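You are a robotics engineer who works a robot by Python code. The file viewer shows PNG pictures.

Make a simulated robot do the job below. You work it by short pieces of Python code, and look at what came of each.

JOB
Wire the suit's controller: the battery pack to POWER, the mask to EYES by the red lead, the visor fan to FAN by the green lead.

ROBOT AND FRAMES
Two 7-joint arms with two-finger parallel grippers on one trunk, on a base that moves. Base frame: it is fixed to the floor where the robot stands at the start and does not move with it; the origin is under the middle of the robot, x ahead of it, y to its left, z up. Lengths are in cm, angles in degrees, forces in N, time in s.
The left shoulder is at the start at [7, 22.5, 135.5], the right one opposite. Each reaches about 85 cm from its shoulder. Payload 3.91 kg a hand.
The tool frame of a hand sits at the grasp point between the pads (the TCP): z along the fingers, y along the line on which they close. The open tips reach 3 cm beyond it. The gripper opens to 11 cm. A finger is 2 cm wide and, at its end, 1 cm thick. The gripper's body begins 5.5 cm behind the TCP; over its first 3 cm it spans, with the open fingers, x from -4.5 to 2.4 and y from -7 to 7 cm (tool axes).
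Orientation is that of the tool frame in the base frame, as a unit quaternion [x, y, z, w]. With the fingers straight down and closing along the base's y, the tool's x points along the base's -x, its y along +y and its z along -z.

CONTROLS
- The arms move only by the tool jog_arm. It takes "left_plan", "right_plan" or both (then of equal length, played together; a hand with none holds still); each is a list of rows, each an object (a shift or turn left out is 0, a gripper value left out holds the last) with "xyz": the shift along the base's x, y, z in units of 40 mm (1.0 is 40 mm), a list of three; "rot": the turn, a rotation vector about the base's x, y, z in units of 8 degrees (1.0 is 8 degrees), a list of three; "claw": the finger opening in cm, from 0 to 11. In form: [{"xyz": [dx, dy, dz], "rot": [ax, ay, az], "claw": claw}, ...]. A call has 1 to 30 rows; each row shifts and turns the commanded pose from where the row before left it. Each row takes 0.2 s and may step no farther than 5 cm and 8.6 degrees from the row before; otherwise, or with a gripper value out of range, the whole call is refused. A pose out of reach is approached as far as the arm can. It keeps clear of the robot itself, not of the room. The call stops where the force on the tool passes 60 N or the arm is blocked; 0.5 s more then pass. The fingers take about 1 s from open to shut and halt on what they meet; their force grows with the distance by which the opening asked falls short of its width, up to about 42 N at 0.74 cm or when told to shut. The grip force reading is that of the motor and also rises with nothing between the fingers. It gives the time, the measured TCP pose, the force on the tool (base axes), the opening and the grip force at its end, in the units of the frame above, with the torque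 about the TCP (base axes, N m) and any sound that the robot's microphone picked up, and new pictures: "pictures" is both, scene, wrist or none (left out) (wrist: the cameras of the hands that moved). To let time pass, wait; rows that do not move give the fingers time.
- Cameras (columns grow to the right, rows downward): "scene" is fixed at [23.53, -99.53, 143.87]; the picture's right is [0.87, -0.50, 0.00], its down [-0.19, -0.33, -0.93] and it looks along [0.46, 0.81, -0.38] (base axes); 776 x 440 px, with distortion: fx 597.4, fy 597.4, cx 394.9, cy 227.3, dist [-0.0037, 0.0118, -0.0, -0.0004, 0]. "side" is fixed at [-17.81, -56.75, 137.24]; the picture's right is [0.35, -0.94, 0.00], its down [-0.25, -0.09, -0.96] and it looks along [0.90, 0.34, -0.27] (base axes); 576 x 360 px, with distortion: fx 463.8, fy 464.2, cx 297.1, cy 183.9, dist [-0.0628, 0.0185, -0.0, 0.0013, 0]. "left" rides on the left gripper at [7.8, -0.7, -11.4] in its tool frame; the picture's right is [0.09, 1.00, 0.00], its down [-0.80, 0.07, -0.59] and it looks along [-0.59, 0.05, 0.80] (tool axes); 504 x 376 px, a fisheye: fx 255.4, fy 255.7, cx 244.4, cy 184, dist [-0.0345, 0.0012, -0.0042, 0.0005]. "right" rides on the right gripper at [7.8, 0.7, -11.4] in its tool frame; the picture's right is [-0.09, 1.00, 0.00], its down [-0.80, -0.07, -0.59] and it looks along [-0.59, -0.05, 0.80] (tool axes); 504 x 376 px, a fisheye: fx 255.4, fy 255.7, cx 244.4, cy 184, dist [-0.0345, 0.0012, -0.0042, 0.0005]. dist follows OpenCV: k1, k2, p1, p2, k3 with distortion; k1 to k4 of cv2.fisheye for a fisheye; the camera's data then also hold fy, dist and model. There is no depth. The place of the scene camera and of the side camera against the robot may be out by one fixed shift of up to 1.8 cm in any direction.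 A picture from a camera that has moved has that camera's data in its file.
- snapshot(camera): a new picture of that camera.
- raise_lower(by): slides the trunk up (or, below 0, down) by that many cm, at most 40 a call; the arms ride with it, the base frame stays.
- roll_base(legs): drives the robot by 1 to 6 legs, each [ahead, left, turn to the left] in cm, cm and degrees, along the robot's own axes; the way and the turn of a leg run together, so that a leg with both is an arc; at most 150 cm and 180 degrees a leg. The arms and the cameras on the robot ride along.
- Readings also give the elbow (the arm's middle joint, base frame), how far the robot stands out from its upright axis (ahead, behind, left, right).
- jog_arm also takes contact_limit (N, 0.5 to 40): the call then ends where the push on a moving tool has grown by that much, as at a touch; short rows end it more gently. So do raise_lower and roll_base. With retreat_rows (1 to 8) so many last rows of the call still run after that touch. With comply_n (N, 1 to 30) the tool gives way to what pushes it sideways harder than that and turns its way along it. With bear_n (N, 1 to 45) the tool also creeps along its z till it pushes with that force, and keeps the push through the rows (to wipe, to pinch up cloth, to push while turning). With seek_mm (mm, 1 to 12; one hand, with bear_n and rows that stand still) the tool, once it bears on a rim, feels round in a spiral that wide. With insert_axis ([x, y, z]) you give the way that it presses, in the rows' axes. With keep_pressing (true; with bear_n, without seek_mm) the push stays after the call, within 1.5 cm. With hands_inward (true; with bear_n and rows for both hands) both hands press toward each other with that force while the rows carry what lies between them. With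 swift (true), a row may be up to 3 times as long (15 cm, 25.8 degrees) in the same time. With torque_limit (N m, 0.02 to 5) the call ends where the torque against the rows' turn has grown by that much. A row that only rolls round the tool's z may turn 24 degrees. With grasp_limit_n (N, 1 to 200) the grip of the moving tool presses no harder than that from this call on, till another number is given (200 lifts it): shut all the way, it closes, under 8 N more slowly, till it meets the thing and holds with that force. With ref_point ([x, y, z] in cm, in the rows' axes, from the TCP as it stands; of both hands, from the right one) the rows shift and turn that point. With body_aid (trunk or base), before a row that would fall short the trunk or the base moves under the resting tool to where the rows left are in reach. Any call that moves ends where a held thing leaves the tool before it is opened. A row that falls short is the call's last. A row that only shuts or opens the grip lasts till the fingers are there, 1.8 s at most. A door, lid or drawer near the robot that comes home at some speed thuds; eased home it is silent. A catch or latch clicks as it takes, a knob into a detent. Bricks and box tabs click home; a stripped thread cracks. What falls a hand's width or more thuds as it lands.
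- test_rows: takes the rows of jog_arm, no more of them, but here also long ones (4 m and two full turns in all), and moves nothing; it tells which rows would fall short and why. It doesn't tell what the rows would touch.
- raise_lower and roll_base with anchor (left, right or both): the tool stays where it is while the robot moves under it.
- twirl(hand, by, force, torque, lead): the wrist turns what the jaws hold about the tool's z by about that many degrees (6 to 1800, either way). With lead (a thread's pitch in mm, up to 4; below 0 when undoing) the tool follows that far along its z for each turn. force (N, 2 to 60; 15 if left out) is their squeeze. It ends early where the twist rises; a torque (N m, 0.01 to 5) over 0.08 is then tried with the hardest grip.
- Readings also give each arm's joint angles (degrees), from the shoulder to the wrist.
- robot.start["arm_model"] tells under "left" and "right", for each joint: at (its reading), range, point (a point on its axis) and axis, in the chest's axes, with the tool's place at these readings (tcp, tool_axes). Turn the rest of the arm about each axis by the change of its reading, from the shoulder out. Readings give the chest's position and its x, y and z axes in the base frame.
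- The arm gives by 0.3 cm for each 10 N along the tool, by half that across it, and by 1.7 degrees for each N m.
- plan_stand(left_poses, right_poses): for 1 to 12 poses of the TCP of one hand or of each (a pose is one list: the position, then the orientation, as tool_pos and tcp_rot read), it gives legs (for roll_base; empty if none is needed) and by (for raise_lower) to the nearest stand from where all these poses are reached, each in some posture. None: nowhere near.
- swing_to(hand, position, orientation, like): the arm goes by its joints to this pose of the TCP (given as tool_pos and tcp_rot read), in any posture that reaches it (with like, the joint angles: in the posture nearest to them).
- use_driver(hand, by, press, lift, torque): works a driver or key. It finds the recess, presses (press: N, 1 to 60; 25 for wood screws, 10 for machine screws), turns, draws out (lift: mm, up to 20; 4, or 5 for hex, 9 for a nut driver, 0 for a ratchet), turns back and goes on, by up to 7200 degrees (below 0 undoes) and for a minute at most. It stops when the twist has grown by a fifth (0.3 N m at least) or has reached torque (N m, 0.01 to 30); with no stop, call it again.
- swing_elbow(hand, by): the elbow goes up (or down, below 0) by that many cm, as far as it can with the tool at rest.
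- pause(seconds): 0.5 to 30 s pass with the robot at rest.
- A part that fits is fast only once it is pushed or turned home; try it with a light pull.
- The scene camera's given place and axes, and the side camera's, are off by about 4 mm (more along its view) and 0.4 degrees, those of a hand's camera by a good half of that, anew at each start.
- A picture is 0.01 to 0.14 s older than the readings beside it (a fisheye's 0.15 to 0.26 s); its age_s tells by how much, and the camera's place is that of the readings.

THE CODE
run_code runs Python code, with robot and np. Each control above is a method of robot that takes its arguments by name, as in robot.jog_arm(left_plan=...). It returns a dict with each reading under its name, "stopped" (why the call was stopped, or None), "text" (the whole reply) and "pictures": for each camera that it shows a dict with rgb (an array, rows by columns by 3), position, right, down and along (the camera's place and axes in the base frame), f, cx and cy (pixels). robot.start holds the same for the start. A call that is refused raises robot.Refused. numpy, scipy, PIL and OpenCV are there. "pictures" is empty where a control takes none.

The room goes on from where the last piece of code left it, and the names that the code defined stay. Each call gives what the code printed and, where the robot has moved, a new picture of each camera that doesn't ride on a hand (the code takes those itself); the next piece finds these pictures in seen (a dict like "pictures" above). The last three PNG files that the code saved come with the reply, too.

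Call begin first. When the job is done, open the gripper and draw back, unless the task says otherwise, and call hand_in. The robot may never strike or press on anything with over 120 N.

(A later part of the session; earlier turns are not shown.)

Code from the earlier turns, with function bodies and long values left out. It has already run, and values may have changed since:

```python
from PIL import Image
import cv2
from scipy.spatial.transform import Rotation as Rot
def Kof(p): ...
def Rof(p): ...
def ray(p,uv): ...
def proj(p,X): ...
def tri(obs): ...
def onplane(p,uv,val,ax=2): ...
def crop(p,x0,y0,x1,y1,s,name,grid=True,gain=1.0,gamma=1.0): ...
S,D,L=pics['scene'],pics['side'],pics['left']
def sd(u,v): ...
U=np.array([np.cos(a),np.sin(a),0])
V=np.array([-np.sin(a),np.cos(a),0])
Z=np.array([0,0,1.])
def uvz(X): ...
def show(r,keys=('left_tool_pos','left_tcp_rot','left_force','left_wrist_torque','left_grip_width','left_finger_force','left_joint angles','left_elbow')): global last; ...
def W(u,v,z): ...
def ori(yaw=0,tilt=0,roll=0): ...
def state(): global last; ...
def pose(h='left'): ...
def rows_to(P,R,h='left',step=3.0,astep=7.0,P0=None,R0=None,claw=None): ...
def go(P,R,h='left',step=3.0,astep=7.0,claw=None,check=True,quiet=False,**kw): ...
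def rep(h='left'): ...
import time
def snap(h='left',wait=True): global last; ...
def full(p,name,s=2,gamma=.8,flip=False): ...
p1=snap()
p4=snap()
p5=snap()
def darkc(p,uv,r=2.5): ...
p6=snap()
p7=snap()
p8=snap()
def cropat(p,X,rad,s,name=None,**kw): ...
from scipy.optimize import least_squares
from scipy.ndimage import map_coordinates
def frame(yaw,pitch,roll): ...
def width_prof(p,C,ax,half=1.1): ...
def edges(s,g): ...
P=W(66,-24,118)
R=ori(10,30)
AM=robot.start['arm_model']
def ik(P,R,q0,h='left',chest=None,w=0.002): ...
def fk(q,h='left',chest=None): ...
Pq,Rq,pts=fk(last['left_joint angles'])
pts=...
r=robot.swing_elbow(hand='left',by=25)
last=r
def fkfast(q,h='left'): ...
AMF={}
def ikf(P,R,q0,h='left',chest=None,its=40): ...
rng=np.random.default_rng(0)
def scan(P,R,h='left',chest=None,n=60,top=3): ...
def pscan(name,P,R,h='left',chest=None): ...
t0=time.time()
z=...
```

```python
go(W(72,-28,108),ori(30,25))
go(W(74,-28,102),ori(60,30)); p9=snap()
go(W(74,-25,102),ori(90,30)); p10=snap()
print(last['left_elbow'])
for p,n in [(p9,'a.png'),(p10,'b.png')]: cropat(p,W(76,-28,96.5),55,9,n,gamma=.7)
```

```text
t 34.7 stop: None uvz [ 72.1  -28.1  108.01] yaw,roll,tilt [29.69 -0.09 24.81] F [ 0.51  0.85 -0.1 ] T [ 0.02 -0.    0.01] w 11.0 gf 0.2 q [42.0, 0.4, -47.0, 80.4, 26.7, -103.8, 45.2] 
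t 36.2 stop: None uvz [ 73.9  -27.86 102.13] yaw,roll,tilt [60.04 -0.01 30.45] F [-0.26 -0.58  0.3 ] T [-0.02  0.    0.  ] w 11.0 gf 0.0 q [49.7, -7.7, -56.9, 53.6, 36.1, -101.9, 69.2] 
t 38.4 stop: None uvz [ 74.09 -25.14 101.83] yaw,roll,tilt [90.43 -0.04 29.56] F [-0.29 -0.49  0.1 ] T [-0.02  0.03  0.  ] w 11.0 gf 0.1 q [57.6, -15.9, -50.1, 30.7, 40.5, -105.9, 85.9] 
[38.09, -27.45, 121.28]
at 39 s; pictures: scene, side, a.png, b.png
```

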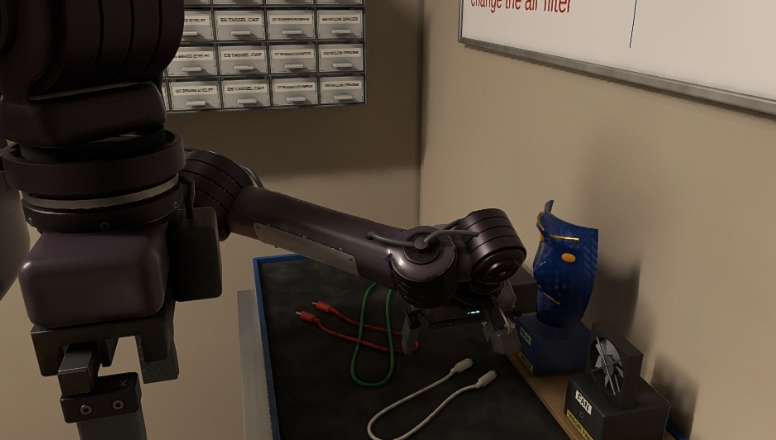

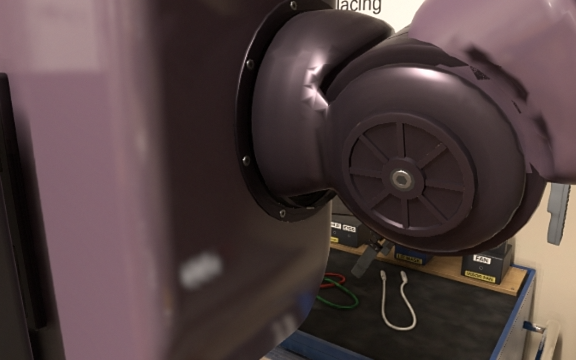

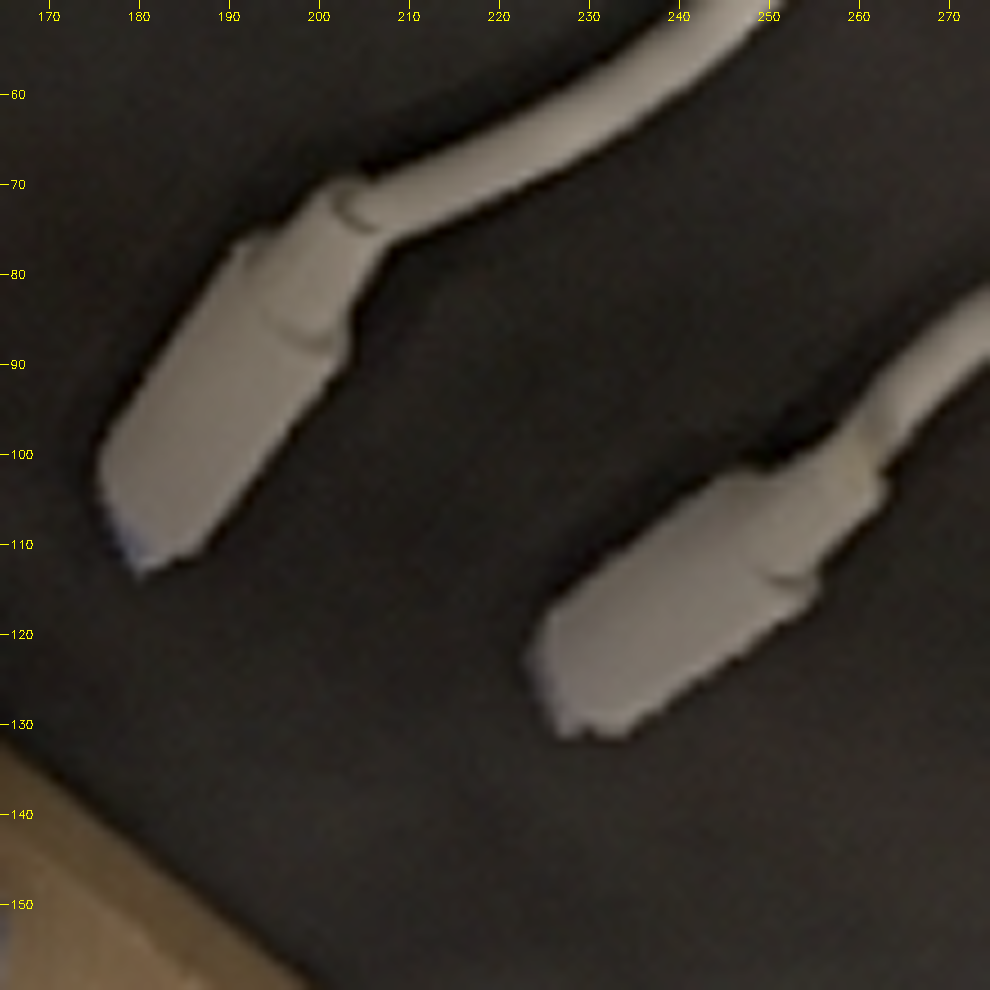

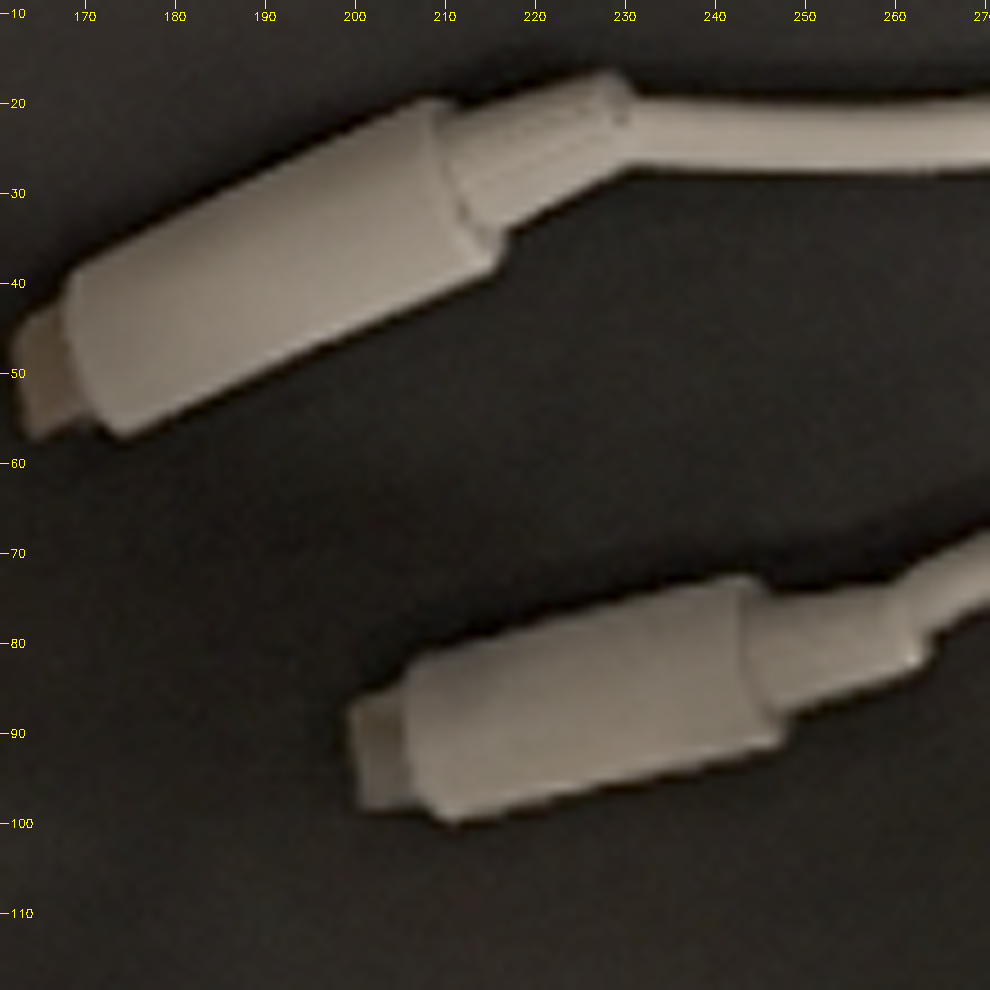

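```python
from scipy.spatial import ConvexHull
def ring(x,w,t,n=2.0,N=40):
    th=np.linspace(0,2*np.pi,N,endpoint=False);c,s=np.cos(th),np.sin(th)
    return np.c_[np.full(N,x),w/2*np.sign(c)*np.abs(c)**(2/n),t/2*np.sign(s)*np.abs(s)**(2/n)]
def usb_parts(sh):
    Lb,w,t,n,Lr,r1,r2,Lt=sh
    return [np.vstack([ring(0,w,t,n),ring(-Lb,w,t,n)]),np.vstack([ring(-Lb,r1,t*.95),ring(-Lb-Lr,r2,t*.85)]),np.vstack([ring(0,.83,.25,4),ring(Lt,.83,.25,4)])]
def sdist(poly,pts):
    h=ConvexHull(poly);return (pts@h.equations[:,:2].T+h.equations[:,2]).max(1)
def edgepts(p,polys,which=0,rng_=2.5,N=60,chan=None,minc=4):
    # sample normals along the hull of the chosen part, find outward falling edge
    g=p['rgb'].astype(float).mean(2) if chan is None else chan
    g=cv2.GaussianBlur(g,(0,0),.5)
    h=ConvexHull(polys[which]);vs=polys[which][h.vertices];vs=np.vstack([vs,vs[:1]])
    d=np.r_[0,np.cumsum(np.linalg.norm(np.diff(vs,axis=0),axis=1))];out=[]
    for s in np.linspace(0,d[-1],N,endpoint=False):
        i=np.searchsorted(d,s,side='right')-1;tg=(vs[i+1]-vs[i])/(d[i+1]-d[i]);x=vs[i]+tg*(s-d[i]);n=np.array([tg[1],-tg[0]])
        if any(sdist(q,x[None])[0]<1.5 for k,q in enumerate(polys) if k!=which): continue
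        ts=np.arange(-rng_,rng_+.01,.1);xy=x+ts[:,None]*n
        v=map_coordinates(g,[xy[:,1],xy[:,0]],order=3,mode='nearest');dv=-np.gradient(v)*10
        k=np.argmax(dv)
        if 0<k<len(ts)-1 and dv[k]>minc: out.append(xy[k])
    return np.array(out).reshape(-1,2)
def place(parts,x): 
    R=frame(*x[3:6]);return [R.apply(q)+W(*x[:3]) for q in parts]
def overlay(p,polys,name=None,s=10,pad=14,pts=None,gamma=.7):
    al=np.vstack(polys);x0,y0=np.maximum(np.floor(al.min(0)-pad).astype(int),0);x1,y1=np.ceil(al.max(0)+pad).astype(int)
    im=((p['rgb'][y0:y1,x0:x1]/255.)**gamma*255).astype(np.uint8);im=cv2.resize(im,None,fx=s,fy=s,interpolation=cv2.INTER_CUBIC)
    for q in polys:
        v=q[ConvexHull(q).vertices];cv2.polylines(im,[np.round((v-[x0,y0]+.5)*s).astype(np.int32)],True,(0,255,255),1,cv2.LINE_AA)
    if pts is not None:
        for q in pts: cv2.circle(im,tuple(np.round((q-[x0,y0]+.5)*s).astype(int).tolist()),2,(255,0,255),-1)
    if name: Image.fromarray(im).save(name)
    return im
def montage(ims,name,cols=4):
    H=max(i.shape[0] for i in ims);Wd=max(i.shape[1] for i in ims);rows=(len(ims)+cols-1)//cols
    M=np.zeros((rows*H,min(cols,len(ims))*Wd,3),np.uint8)
    for k,i in enumerate(ims): M[k//cols*H:k//cols*H+i.shape[0],k%cols*Wd:k%cols*Wd+i.shape[1]]=i
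    Image.fromarray(M).save(name)
vs_=[p1,p4,p5,p6,p7,p8,p9,p10]
sh=np.array([2.4,1.2,.65,2.2,1.0,.85,.55,.45])
X0={'w1':np.array([76.5,-25.2,96.5,32,0,40.]),'w2':np.array([78.5,-28.75,96.5,32,2,35.])}
offs=np.zeros((len(vs_),2))
for it in range(5):
    E={}
    for k in X0:
        for j,p in enumerate(vs_):
            polys=[proj(p,q)+offs[j] for q in place(usb_parts(sh),X0[k])]
            E[k,j]=edgepts(p,polys,0,rng_=5 if it<2 else 2.5)
    def f(z):
        s2=sh.copy();s2[:4]=z[12:16];o=z[16:].reshape(-1,2);res=[]
        for i,k in enumerate(X0):
            b=place(usb_parts(s2),z[6*i:6*i+6])[0]
            for j,p in enumerate(vs_):
                if len(E[k,j]): res.append(sdist(proj(p,b)+o[j],E[k,j]))
        return np.concatenate(res+[o.ravel()*.3])
    z=least_squares(f,np.r_[X0['w1'],X0['w2'],sh[:4],offs.ravel()],loss='soft_l1',f_scale=.4,max_nfev=15,x_scale=np.r_[[.1,.1,.1,2,2,5]*2,.1,.1,.1,.5,np.ones(offs.size)]).x
    X0['w1'],X0['w2'],sh[:4],offs=z[:6],z[6:12],z[12:16],z[16:].reshape(-1,2)
print(X0,sh,offs.T,np.std(f(z)))
for k,n in [('w1','a.png'),('w2','b.png')]:
    montage([overlay(p,[proj(p,q)+offs[j] for q in place(usb_parts(sh),X0[k])],s=6,pad=6,pts=E[k,j]) for j,p in enumerate(vs_)],n)
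```

```text
code16:5: RuntimeWarning: divide by zero encountered in power
  return np.c_[np.full(N,x),w/2*np.sign(c)*np.abs(c)**(2/n),t/2*np.sign(s)*np.abs(s)**(2/n)]
code16:5: RuntimeWarning: invalid value encountered in multiply
  return np.c_[np.full(N,x),w/2*np.sign(c)*np.abs(c)**(2/n),t/2*np.sign(s)*np.abs(s)**(2/n)]
Traceback (most recent call last):
  File "code16", line 58, in <module>
    z=least_squares(f,np.r_[X0['w1'],X0['w2'],sh[:4],offs.ravel()],loss='soft_l1',f_scale=.4,max_nfev=15,x_scale=np.r_[[.1,.1,.1,2,2,5]*2,.1,.1,.1,.5,np.ones(offs.size)]).x
      ~~~~~~~~~~~~~^^^^^^^^^^^^^^^^^^^^^^^^^^^^^^^^^^^^^^^^^^^^^^^^^^^^^^^^^^^^^^^^^^^^^^^^^^^^^^^^^^^^^^^^^^^^^^^^^^^^^^^^^^^^^^^^^^^^^^^^^^^^^^^^^^^^^^^^^^^^^^^^^^^^^^^
  File "code16", line 56, in f
    if len(E[k,j]): res.append(sdist(proj(p,b)+o[j],E[k,j]))
                               ~~~~~^^^^^^^^^^^^^^^^^^^^^^^
  File "code16", line 10, in sdist
    h=ConvexHull(poly);return (pts@h.equations[:,:2].T+h.equations[:,2]).max(1)
ValueError: Points cannot contain NaN
at 39 s; pictures: none, as the robot has not moved
```

```python
sh=np.array([2.4,1.2,.65,2.0,1.0,.85,.55,.45])
X0={'w1':np.array([76.5,-25.2,96.5,32,0,40.]),'w2':np.array([78.5,-28.75,96.5,32,2,35.])}
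offs=np.zeros((len(vs_),2))
for it in range(6):
    E={}
    for k in X0:
        for j,p in enumerate(vs_):
            polys=[proj(p,q)+offs[j] for q in place(usb_parts(sh),X0[k])]
            E[k,j]=edgepts(p,polys,0,rng_=6 if it<2 else 2.5)
    s0=sh.copy()
    def f(z):
        s2=sh.copy();s2[:4]=np.clip(z[12:16],[1.5,.8,.4,1.8],[3,1.6,1,4]);o=z[16:].reshape(-1,2);res=[]
        for i,k in enumerate(X0):
            b=place(usb_parts(s2),z[6*i:6*i+6])[0]
            for j,p in enumerate(vs_):
                if len(E[k,j]): res.append(sdist(proj(p,b)+o[j],E[k,j]))
        return np.concatenate(res+[o.ravel()*.3,(z[12:16]-s0[:4])*(100 if it<2 else 1)])
    z=least_squares(f,np.r_[X0['w1'],X0['w2'],sh[:4],offs.ravel()],loss='soft_l1' if it>=2 else 'linear',f_scale=.4,max_nfev=12,x_scale=np.r_[[.1,.1,.1,2,2,5]*2,.1,.1,.1,.5,np.ones(offs.size)]).x
    X0['w1'],X0['w2'],sh[:4],offs=z[:6],z[6:12],z[12:16],z[16:].reshape(-1,2)
print(X0,sh,offs.T,np.std(f(z)))
for k,n in [('w1','a.png'),('w2','b.png')]:
    montage([overlay(p,[proj(p,q)+offs[j] for q in place(usb_parts(sh),X0[k])],s=5,pad=6,pts=E[k,j]) for j,p in enumerate(vs_)],n)
```

```text
{'w1': array([ 76.63, -25.46,  96.17,  28.81,  -4.76,  37.86]), 'w2': array([ 78.66, -29.04,  96.23,  29.84,   0.43,  36.75])} [2.6  1.18 0.66 1.91 1.   0.85 0.55 0.45] [[-3.11 -1.39  0.66  1.61  0.47 -1.03 -0.22  0.59]
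 [-0.39 -0.04 -0.42 -1.99  0.59 -0.32  0.06  0.92]] 0.44441122242635483
at 39 s; pictures: a.png, b.png
```

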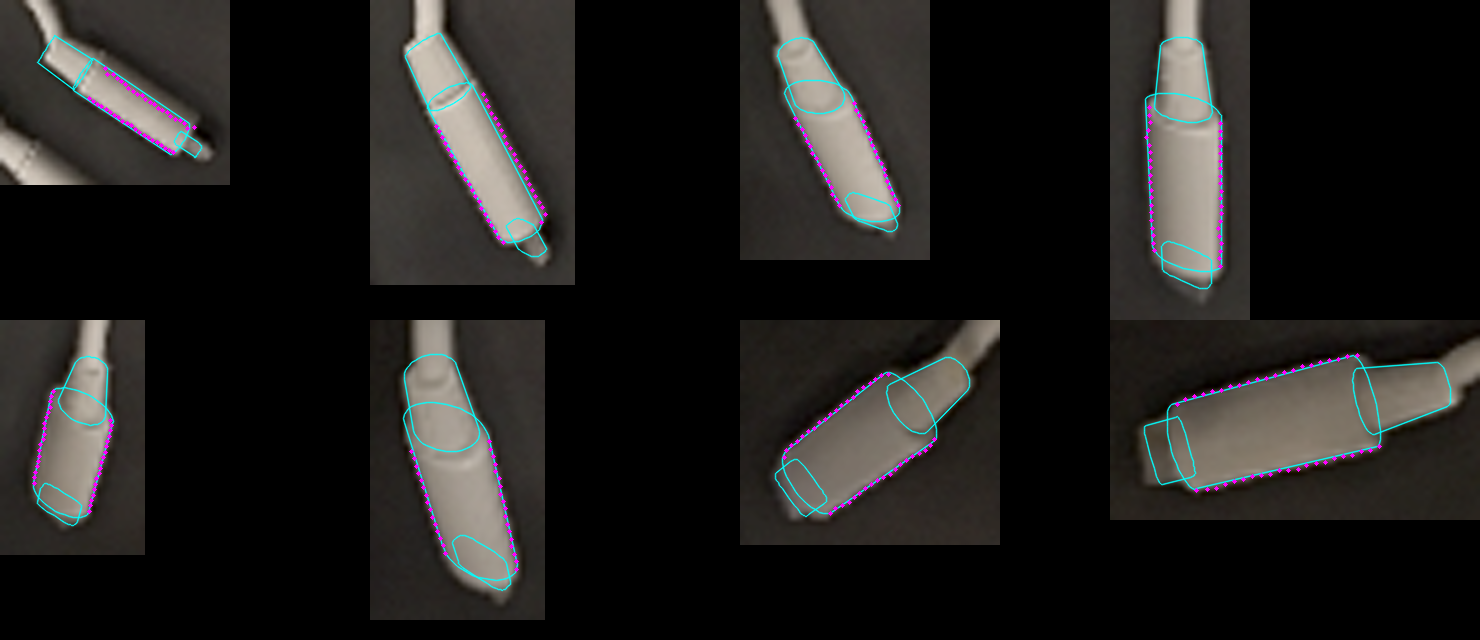

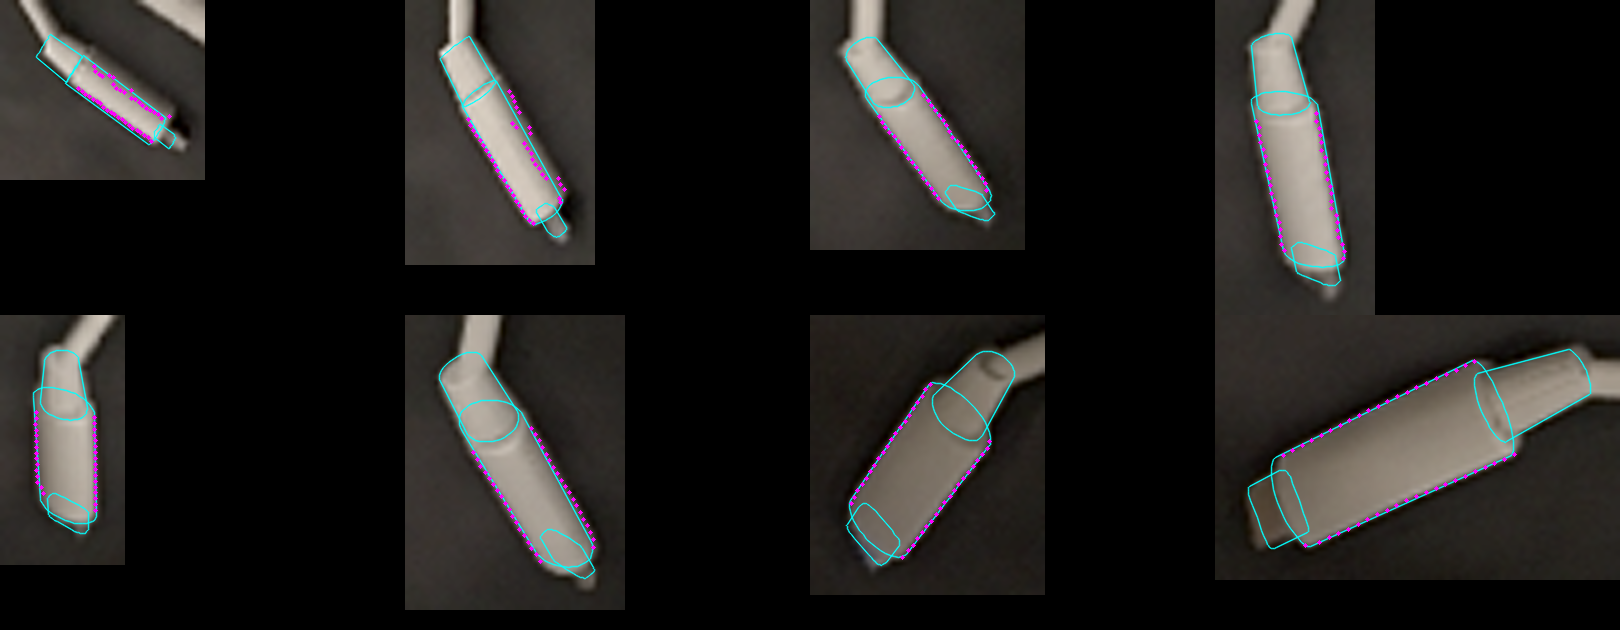

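```python
go(W(70,-23,106),ori(90,30))
go(W(72,-18,106),ori(30,25),claw=2.0)
go(W(74,-17,101),ori(30,25),claw=0.0)
r=robot.jog_arm(left_plan=[{'claw':0}]);last=r;rep()
pc=snap()
P,R=pose()
r=go(P-Z*3.5,R,step=.25,contact_limit=3)
r=robot.pause(seconds=.6);last=r;rep()
P,R=pose();print('lowest corner z',(P+R.apply([1,0,3]))[2])
pt_=snap()
crop(pc,200,90,320,210,8,'a.png',gamma=.6);crop(pt_,200,90,320,210,8,'b.png',gamma=.6)
print(proj(pc,pc['tcp']+pc['R'].apply([[1,0,3],[-1,0,3],[1,1,3],[1,-1,3],[1,0,0]])))
```

```text
NOT MOVED: left hand would fall short: row 2, 3 (row 2: joint 6 at its end (1 is at the shoulder); short by 0.8 cm and 0.0 degrees; the last pose is in reach with the trunk moved by 5.0 cm; with body_aid the robot looks for a place from which the rows are in reach)
t 41.1 stop: None uvz [ 71.89 -17.87 106.07] yaw,roll,tilt [30.18 -0.08 24.83] F [ 0.46  0.63 -1.2 ] T [-0.02 -0.01 -0.01] w 2.04 gf 0.0 q [34.0, 10.3, -38.9, 89.4, 30.7, -101.5, 33.8] 
t 42.7 stop: None uvz [ 74.07 -16.94 101.02] yaw,roll,tilt [29.73  0.   24.96] F [ 0.48  0.12 -1.1 ] T [-0.03  0.02  0.01] w 0.0 gf 28.4 q [31.3, 6.7, -34.8, 80.9, 29.4, -91.5, 31.4] 
t 43.2 stop: None uvz [ 74.07 -17.07 101.05] yaw,roll,tilt [29.73  0.   24.96] F [ 0.41  0.   -0.8 ] T [-0.01 -0.   -0.02] w 0.0 gf 28.7 q [31.4, 6.7, -34.9, 80.8, 29.4, -91.5, 31.4] 
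t 46.1 stop: stopped in row 9 (left hand): the force on the tool changed by as much as was asked; the commanded pose now lies on the row's line, as far along as the tool got uvz [ 74.19 -16.96  99.17] yaw,roll,tilt [29.72  0.   24.93] F [-0.51  1.21  0.1 ] T [-0.02  0.01  0.02] w 0.0 gf 28.7 q [30.2, 5.8, -34.2, 78.7, 29.2, -88.6, 31.4] 
t 46.7 stop: None uvz [ 74.15 -16.96  99.17] yaw,roll,tilt [29.73  0.   24.96] F [-0.32  0.44  0.9 ] T [ 0.05 -0.03  0.  ] w 0.0 gf 29.1 q [30.2, 5.8, -34.3, 78.6, 29.2, -88.5, 31.5] 
lowest corner z 96.02819016565438
[[244.36 134.59]
 [241.66 161.82]
 [260.32 135.95]
 [228.32 133.36]
 [244.32 159.21]]
at 47 s; pictures: scene, side, a.png, b.png
```

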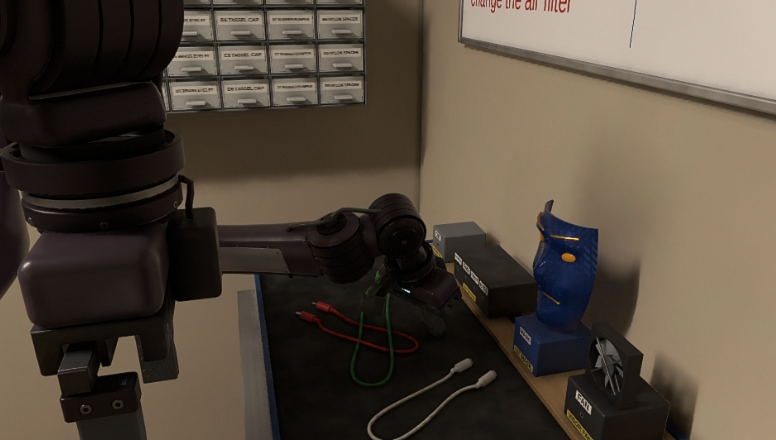

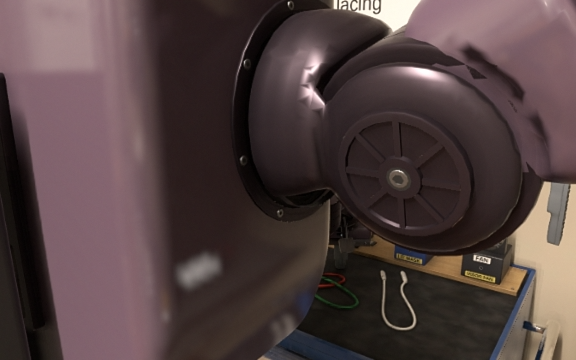

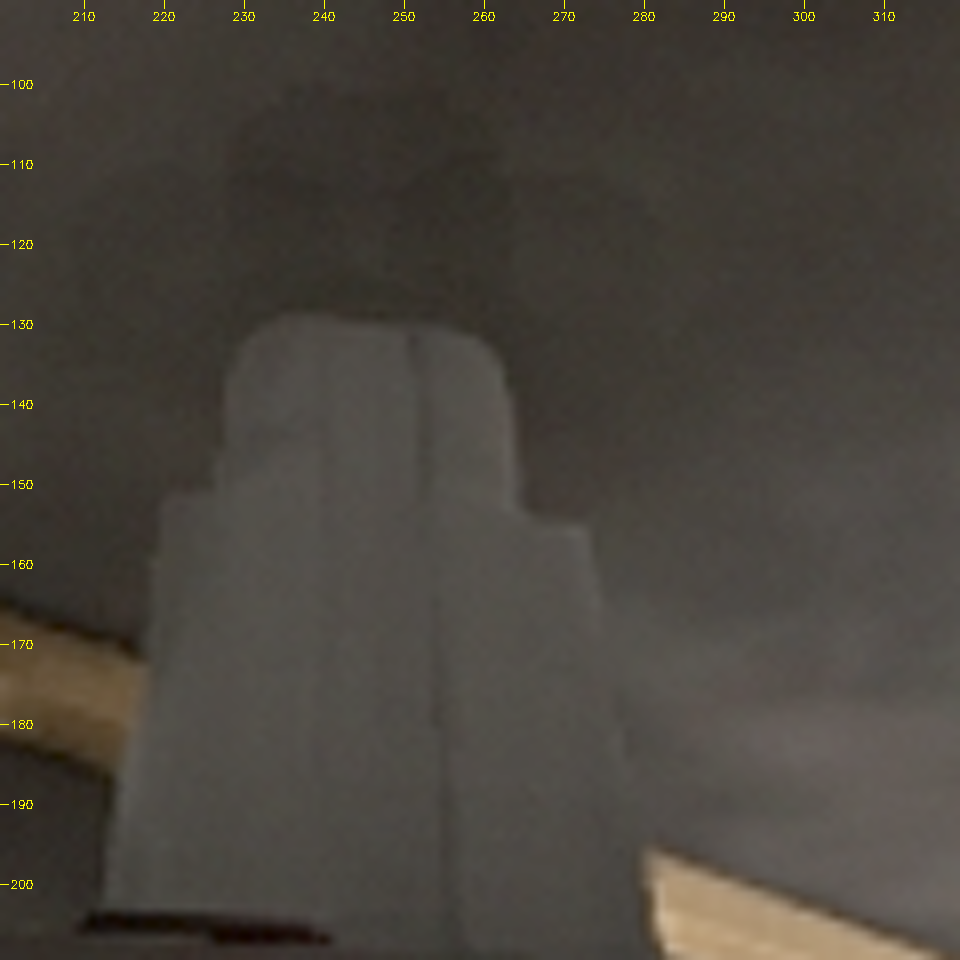

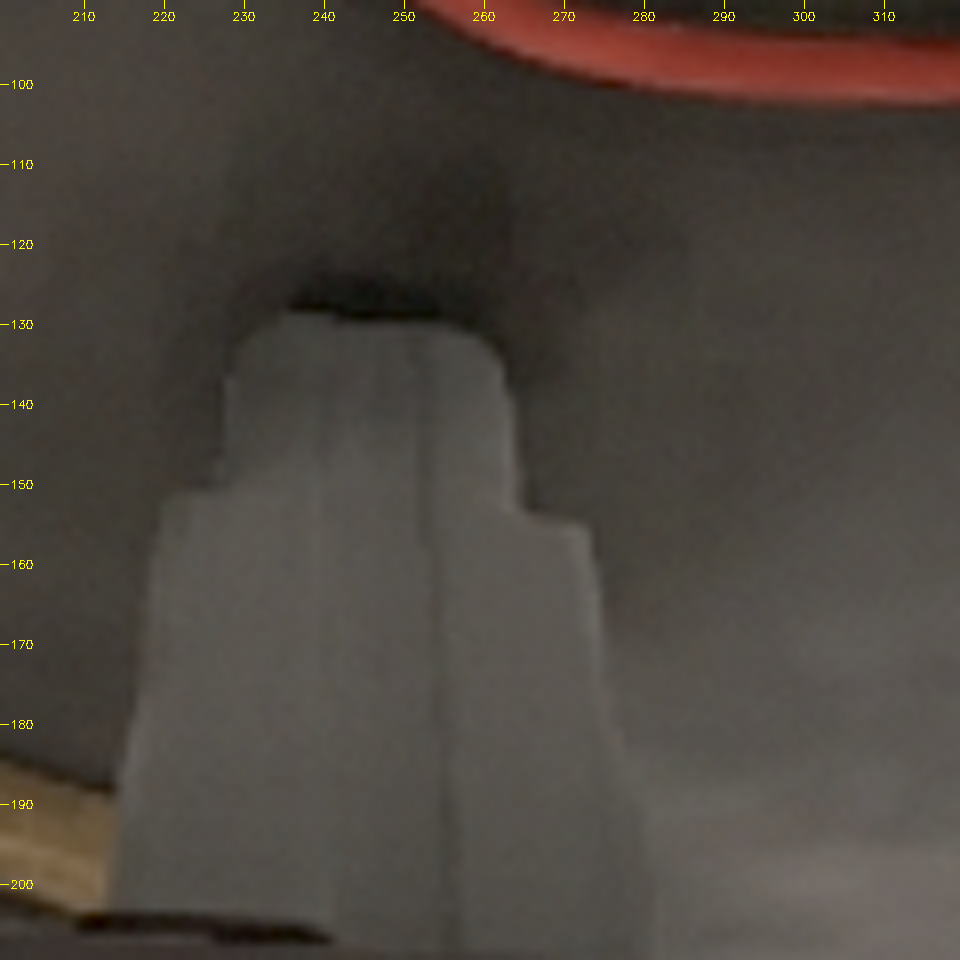

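```python
_go=go
class Stop(Exception): pass
def go(*a_,**k):
    r=_go(*a_,**k)
    if r is None: raise Stop('not reachable')
    if r['stopped'] and 'contact_limit' not in k: raise Stop(r['stopped'])
    return r
P,R=pose();go(P+Z*5,R)
go(W(70,-12,104),ori(10,15),claw=8)
pm=snap();full(pm,'b.png')
def topview(p,name,z=96.0,s=14,ur=(46,90),vr=(22,-54),gamma=.7):
    us=np.arange(ur[1],ur[0],-1/s);vs=np.arange(vr[0],vr[1],-1/s)
    UU,VV=np.meshgrid(us,vs,indexing='ij')
    X=UU.reshape(-1,1)*U+VV.reshape(-1,1)*V+z*Z
    if p['model']=='fisheye': uv=proj(p,X)
    else:
        c=(X-p['position'])@Rof(p);x=c[:,0]/c[:,2];y=c[:,1]/c[:,2];r2=x*x+y*y;k=1+p['dist'][0]*r2+p['dist'][1]*r2*r2
        uv=np.c_[p['f']*x*k+p['cx'],p['fy']*y*k+p['cy']]
    uv=uv.reshape(len(us),len(vs),2).astype(np.float32)
    im=cv2.remap(((p['rgb']/255.)**gamma*255).astype(np.uint8),uv[...,0],uv[...,1],cv2.INTER_CUBIC)
    for u in range(int(np.ceil(ur[0]/5))*5,int(ur[1]),5):
        y=int((ur[1]-u)*s);cv2.line(im,(0,y),(10,y),(255,255,0));cv2.putText(im,str(u),(12,y+4),0,.4,(255,255,0))
        for v in range(int(np.ceil(vr[1]/5))*5,int(vr[0]),5): cv2.circle(im,(int((vr[0]-v)*s),y),1,(255,255,0),-1)
    for v in range(int(np.ceil(vr[1]/5))*5,int(vr[0]),5):
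        x=int((vr[0]-v)*s);cv2.line(im,(x,0),(x,10),(255,255,0));cv2.putText(im,str(v),(x-10,22),0,.4,(255,255,0))
    if name: Image.fromarray(im).save(name)
    return im
# shift of the fixed cameras from the port positions
Ps,_=tri([(S,(581,414)),(D,sd(1053,383))]);shift=W(83.2,-42.9,99.38)-Ps;print(shift)
def fixS(p): p=dict(p);p['position']=np.array(p['position'])+shift;return p
topview(fixS(S),'a.png')
```

```text
t 48.1 stop: None uvz [ 74.15 -17.09 104.  ] yaw,roll,tilt [29.73  0.   24.96] F [-0.48 -0.12  0.1 ] T [ 0.02 -0.04  0.  ] w 0.0 gf 29.3 q [33.9, 7.6, -35.4, 83.1, 29.4, -95.9, 31.4] 
t 50.1 stop: None uvz [ 69.91 -11.89 104.08] yaw,roll,tilt [10.04  0.1  14.94] F [ 0.31  0.39 -0.2 ] T [-0.01 -0.01 -0.01] w 7.96 gf 0.1 q [22.1, -0.5, -4.9, 94.4, -12.3, -102.2, 26.9] 
[-0.09 -0.69  1.32]
at 51 s; pictures: scene, side, b.png, a.png
```

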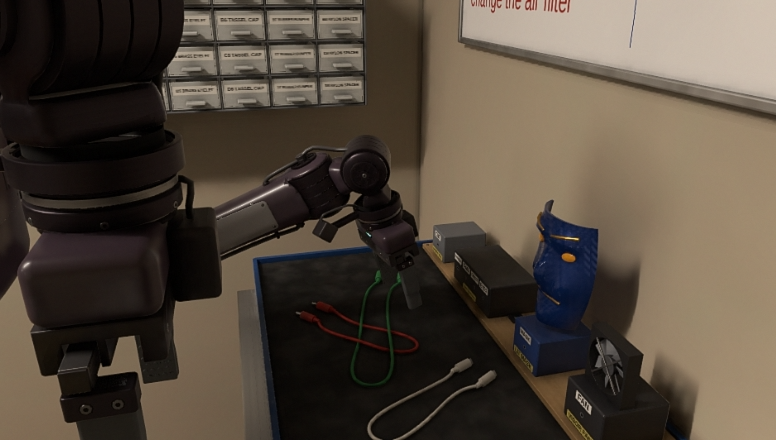

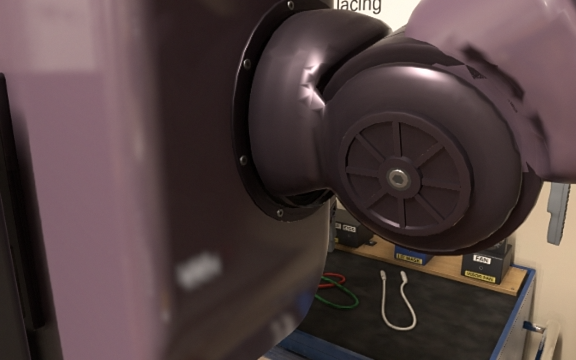

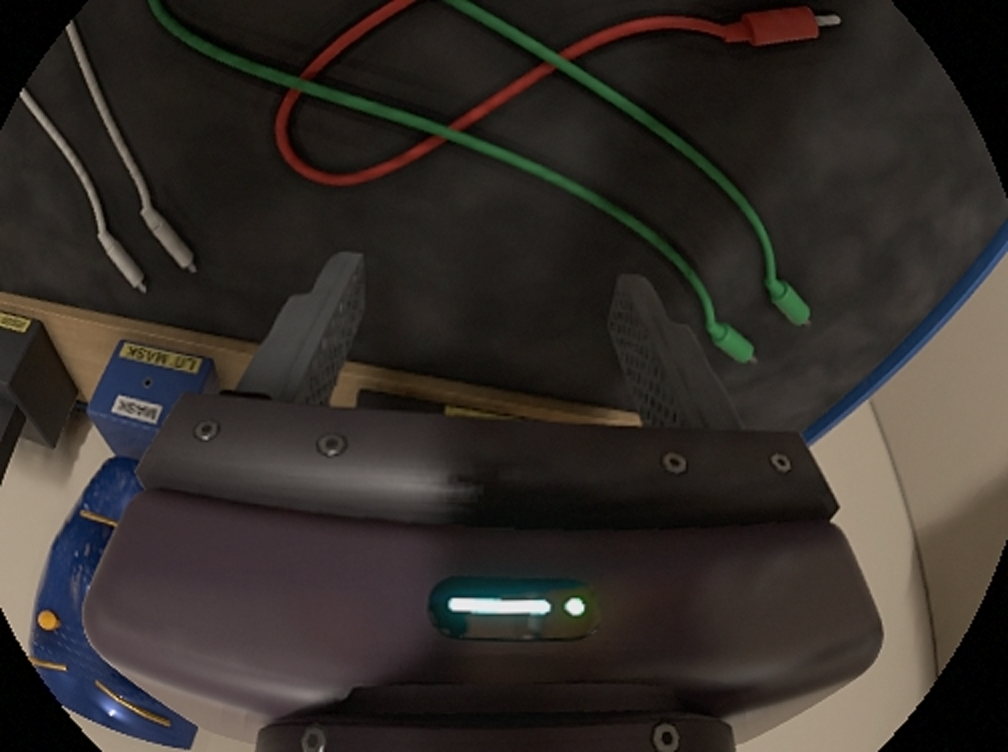

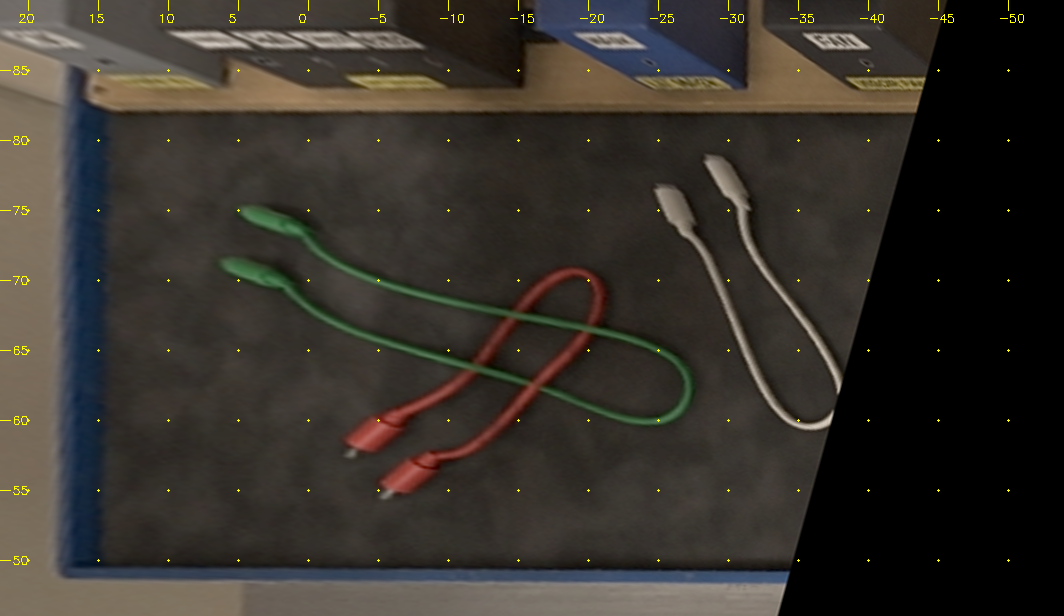

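```python
def logim(p): return 40*np.log(p['rgb'].astype(float).mean(2)+10)
sh=np.array([2.5,1.25,.75,2.0,1.0,.95,.6,.5])
X0={'w1':np.array([76.65,-25.35,96.4,30,0,55.]),'w2':np.array([78.65,-28.9,96.4,30,2,55.])}
offs=np.zeros((len(vs_),2))
def edgepts(p,polys,which=0,rng_=2.5,N=80,chan=None,minc=4,excl=.3):
    g=logim(p) if chan is None else chan
    h=ConvexHull(polys[which]);vs=polys[which][h.vertices];vs=np.vstack([vs,vs[:1]])
    d=np.r_[0,np.cumsum(np.linalg.norm(np.diff(vs,axis=0),axis=1))];out=[]
    ss=np.linspace(0,d[-1],N,endpoint=False);i=np.searchsorted(d,ss,side='right')-1
    tg=(vs[i+1]-vs[i])/(d[i+1]-d[i])[:,None];x=vs[i]+tg*(ss-d[i])[:,None];n=np.c_[tg[:,1],-tg[:,0]]
    ok=np.ones(N,bool)
    for k,q in enumerate(polys):
        if k!=which: ok&=sdist(q,x)>excl
    ts=np.arange(-rng_,rng_+.01,.1);xy=x[:,None]+ts[None,:,None]*n[:,None]
    v=map_coordinates(g,[xy[...,1],xy[...,0]],order=3,mode='nearest');dv=-np.gradient(v,axis=1)*10
    k=dv.argmax(1);ok&=(k>0)&(k<len(ts)-1)&(dv.max(1)>minc)
    return xy[np.arange(N),k][ok]
for it in range(6):
    E={}
    for k in X0:
        for j,p in enumerate(vs_):
            polys=[proj(p,q)+offs[j] for q in place(usb_parts(sh),X0[k])]
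            E[k,j]=edgepts(p,polys,0,rng_=5 if it<2 else 2.5)
    s0=sh.copy()
    def f(z):
        s2=sh.copy();s2[:4]=np.clip(z[12:16],[1.5,.8,.4,1.8],[3,1.6,1,4]);o=z[16:].reshape(-1,2);res=[]
        for i,k in enumerate(X0):
            b=place(usb_parts(s2),z[6*i:6*i+6])[0]
            for j,p in enumerate(vs_):
                if len(E[k,j]): res.append(sdist(proj(p,b)+o[j],E[k,j]))
        return np.concatenate(res+[o.ravel()*.5,(z[12:16]-s0[:4])*(100 if it<2 else 1)])
    z=least_squares(f,np.r_[X0['w1'],X0['w2'],sh[:4],offs.ravel()],loss='soft_l1' if it>=2 else 'linear',f_scale=.4,max_nfev=10,x_scale=np.r_[[.1,.1,.1,2,2,5]*2,.1,.1,.1,.5,np.ones(offs.size)]).x
    X0['w1'],X0['w2'],sh[:4],offs=z[:6],z[6:12],z[12:16],z[16:].reshape(-1,2)
print(X0,sh,offs.T,np.std(f(z)))
for k,n in [('w1','a.png'),('w2','b.png')]:
    montage([overlay(p,[proj(p,q)+offs[j] for q in place(usb_parts(sh),X0[k])],s=5,pad=6,pts=E[k,j]) for j,p in enumerate(vs_)],n)
```

```text
{'w1': array([ 76.64, -25.42,  96.17,  28.92,  -4.86,  50.26]), 'w2': array([ 78.65, -29.  ,  96.18,  29.92,  -0.35,  50.87])} [2.6  1.27 0.83 2.01 1.   0.95 0.6  0.5 ] [[-1.92 -1.51  0.12  1.41  0.11 -1.21 -0.57  1.12]
 [-0.98 -0.56 -0.67 -0.87  0.53  0.31 -0.05  0.46]] 0.23898842289946828
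at 51 s; pictures: a.png, b.png
```

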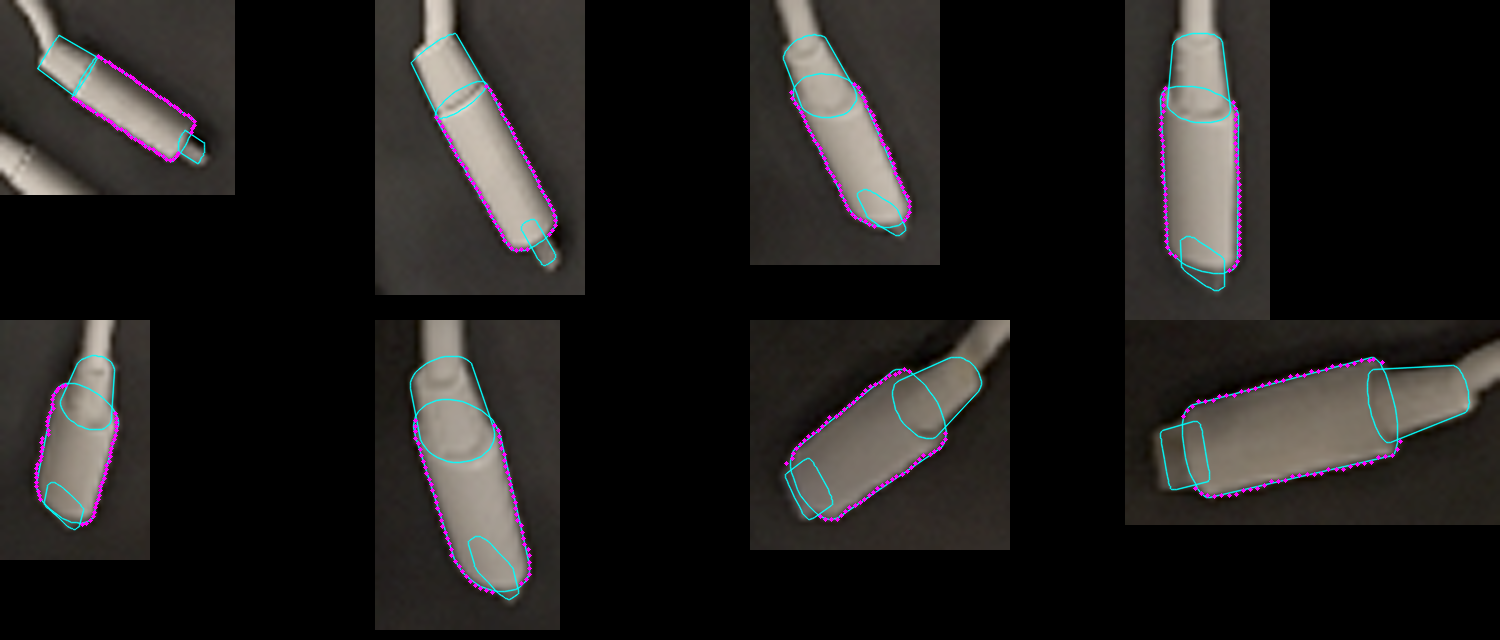

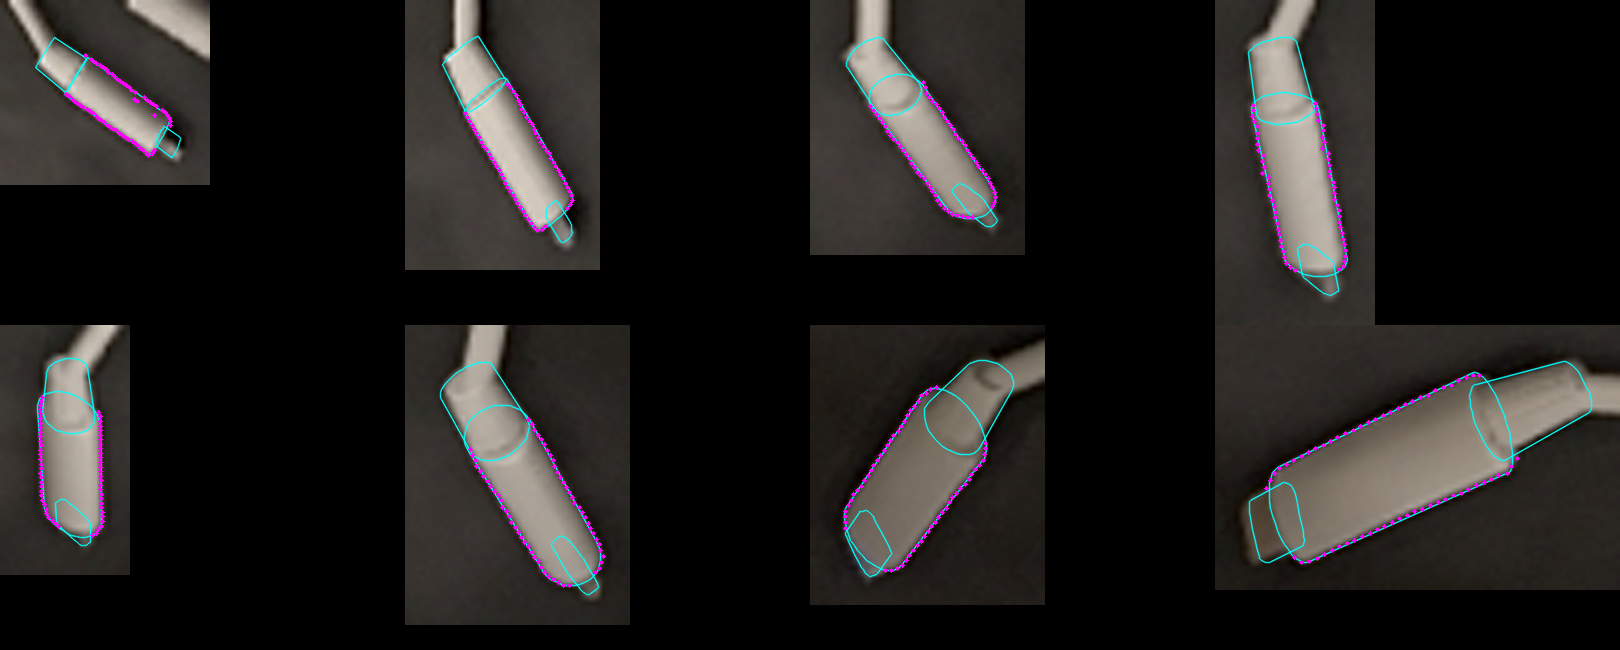

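```python
def dirv(yaw): return np.cos(np.radians(yaw))*U+np.sin(np.radians(yaw))*V
def settle(P,R,h='left',tol=.04,atol=.25,n=3):
    for i in range(n):
        P0,R0=pose(h)
        if np.linalg.norm(P-P0)<tol and np.degrees((R*R0.inv()).magnitude())<atol: break
        go(P,R,h,check=False,quiet=True)
    rep(h)
x=X0['w1'];G=W(x[0],x[1],99.25)-2.5*dirv(x[3]);Rg=ori(x[3],22)
go(G+Z*5,Rg,claw=2.8)
go(G+Z*1.5,Rg,step=1.5);settle(G+Z*1.5,Rg)
pa=snap()
overlay(pa,[proj(pa,q) for q in place(usb_parts(sh),x)],'a.png',s=8,pad=35)
```

```text
t 52.3 stop: None uvz [ 74.43 -26.69 104.36] yaw,roll,tilt [28.76  0.35 22.01] F [-1.05  0.46 -0.7 ] T [-0.    0.01 -0.02] w 2.77 gf 0.0 q [39.2, -2.7, -35.3, 73.3, 3.0, -96.9, 58.0] 
t 53.3 stop: None uvz [ 74.62 -26.62 100.75] yaw,roll,tilt [28.74 -0.34 21.92] F [0.14 0.66 0.6 ] T [-0.03  0.    0.02] w 2.77 gf 0.1 q [37.2, -2.3, -36.1, 70.3, 3.6, -91.6, 58.5] 
t 55.6 stop: None uvz [ 74.39 -26.66 100.68] yaw,roll,tilt [29.1   0.28 22.  ] F [-0.05  0.61 -0.3 ] T [0.01 0.03 0.01] w 2.77 gf 0.0 q [37.2, -2.1, -36.9, 70.5, 3.9, -92.2, 58.9]
at 56 s; pictures: scene, side, a.png
```

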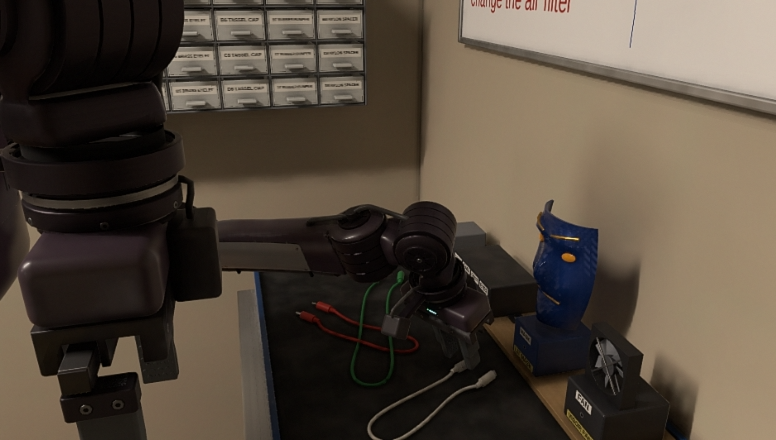

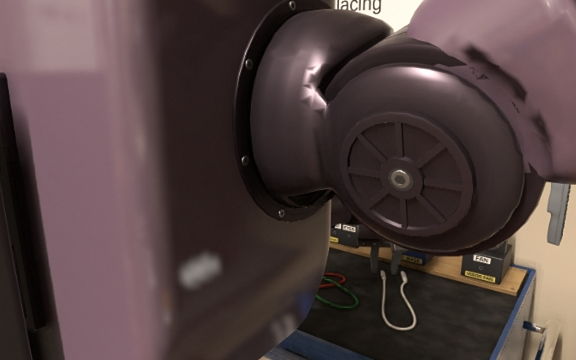

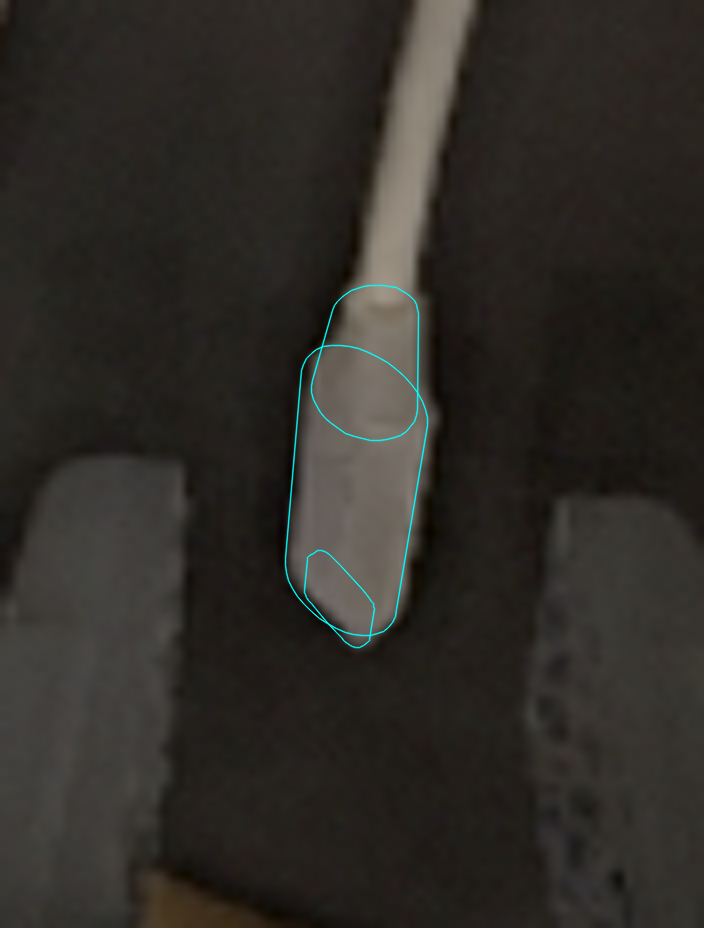

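```python
P,R=pose()
go(np.r_[P[:2],99.25],R,step=.3,contact_limit=4)
pb=snap()
r=robot.jog_arm(left_plan=[{'claw':1.8}]);last=r
r=robot.jog_arm(left_plan=[{'claw':0}],grasp_limit_n=6);last=r;rep()
pg=snap();rep()
montage([overlay(p,[proj(p,q) for q in place(usb_parts(sh),x)],s=8,pad=25,gamma=.55) for p in (pb,pg)],'a.png')
```

```text
t 57.6 stop: None uvz [ 74.21 -26.65  99.26] yaw,roll,tilt [29.08  0.17 21.99] F [-0.27  0.65  0.2 ] T [ 0.03 -0.04  0.01] w 2.77 gf 0.2 q [36.7, -2.1, -37.4, 69.1, 4.2, -90.4, 59.2] 
t 59.6 stop: None uvz [ 74.39 -26.64  99.17] yaw,roll,tilt [29.07  0.04 22.1 ] F [-1.02 -0.47  0.2 ] T [0.01 0.01 0.  ] w 0.78 gf 9.9 q [36.5, -2.1, -37.2, 69.2, 4.2, -90.2, 59.1] 
t 60.1 stop: None uvz [ 74.39 -26.64  99.18] yaw,roll,tilt [29.07  0.04 22.1 ] F [ 0.39 -0.31  0.1 ] T [0.03 0.01 0.02] w 0.78 gf 9.4 q [36.5, -2.1, -37.2, 69.2, 4.2, -90.2, 59.1]
at 60 s; pictures: scene, side, a.png
```

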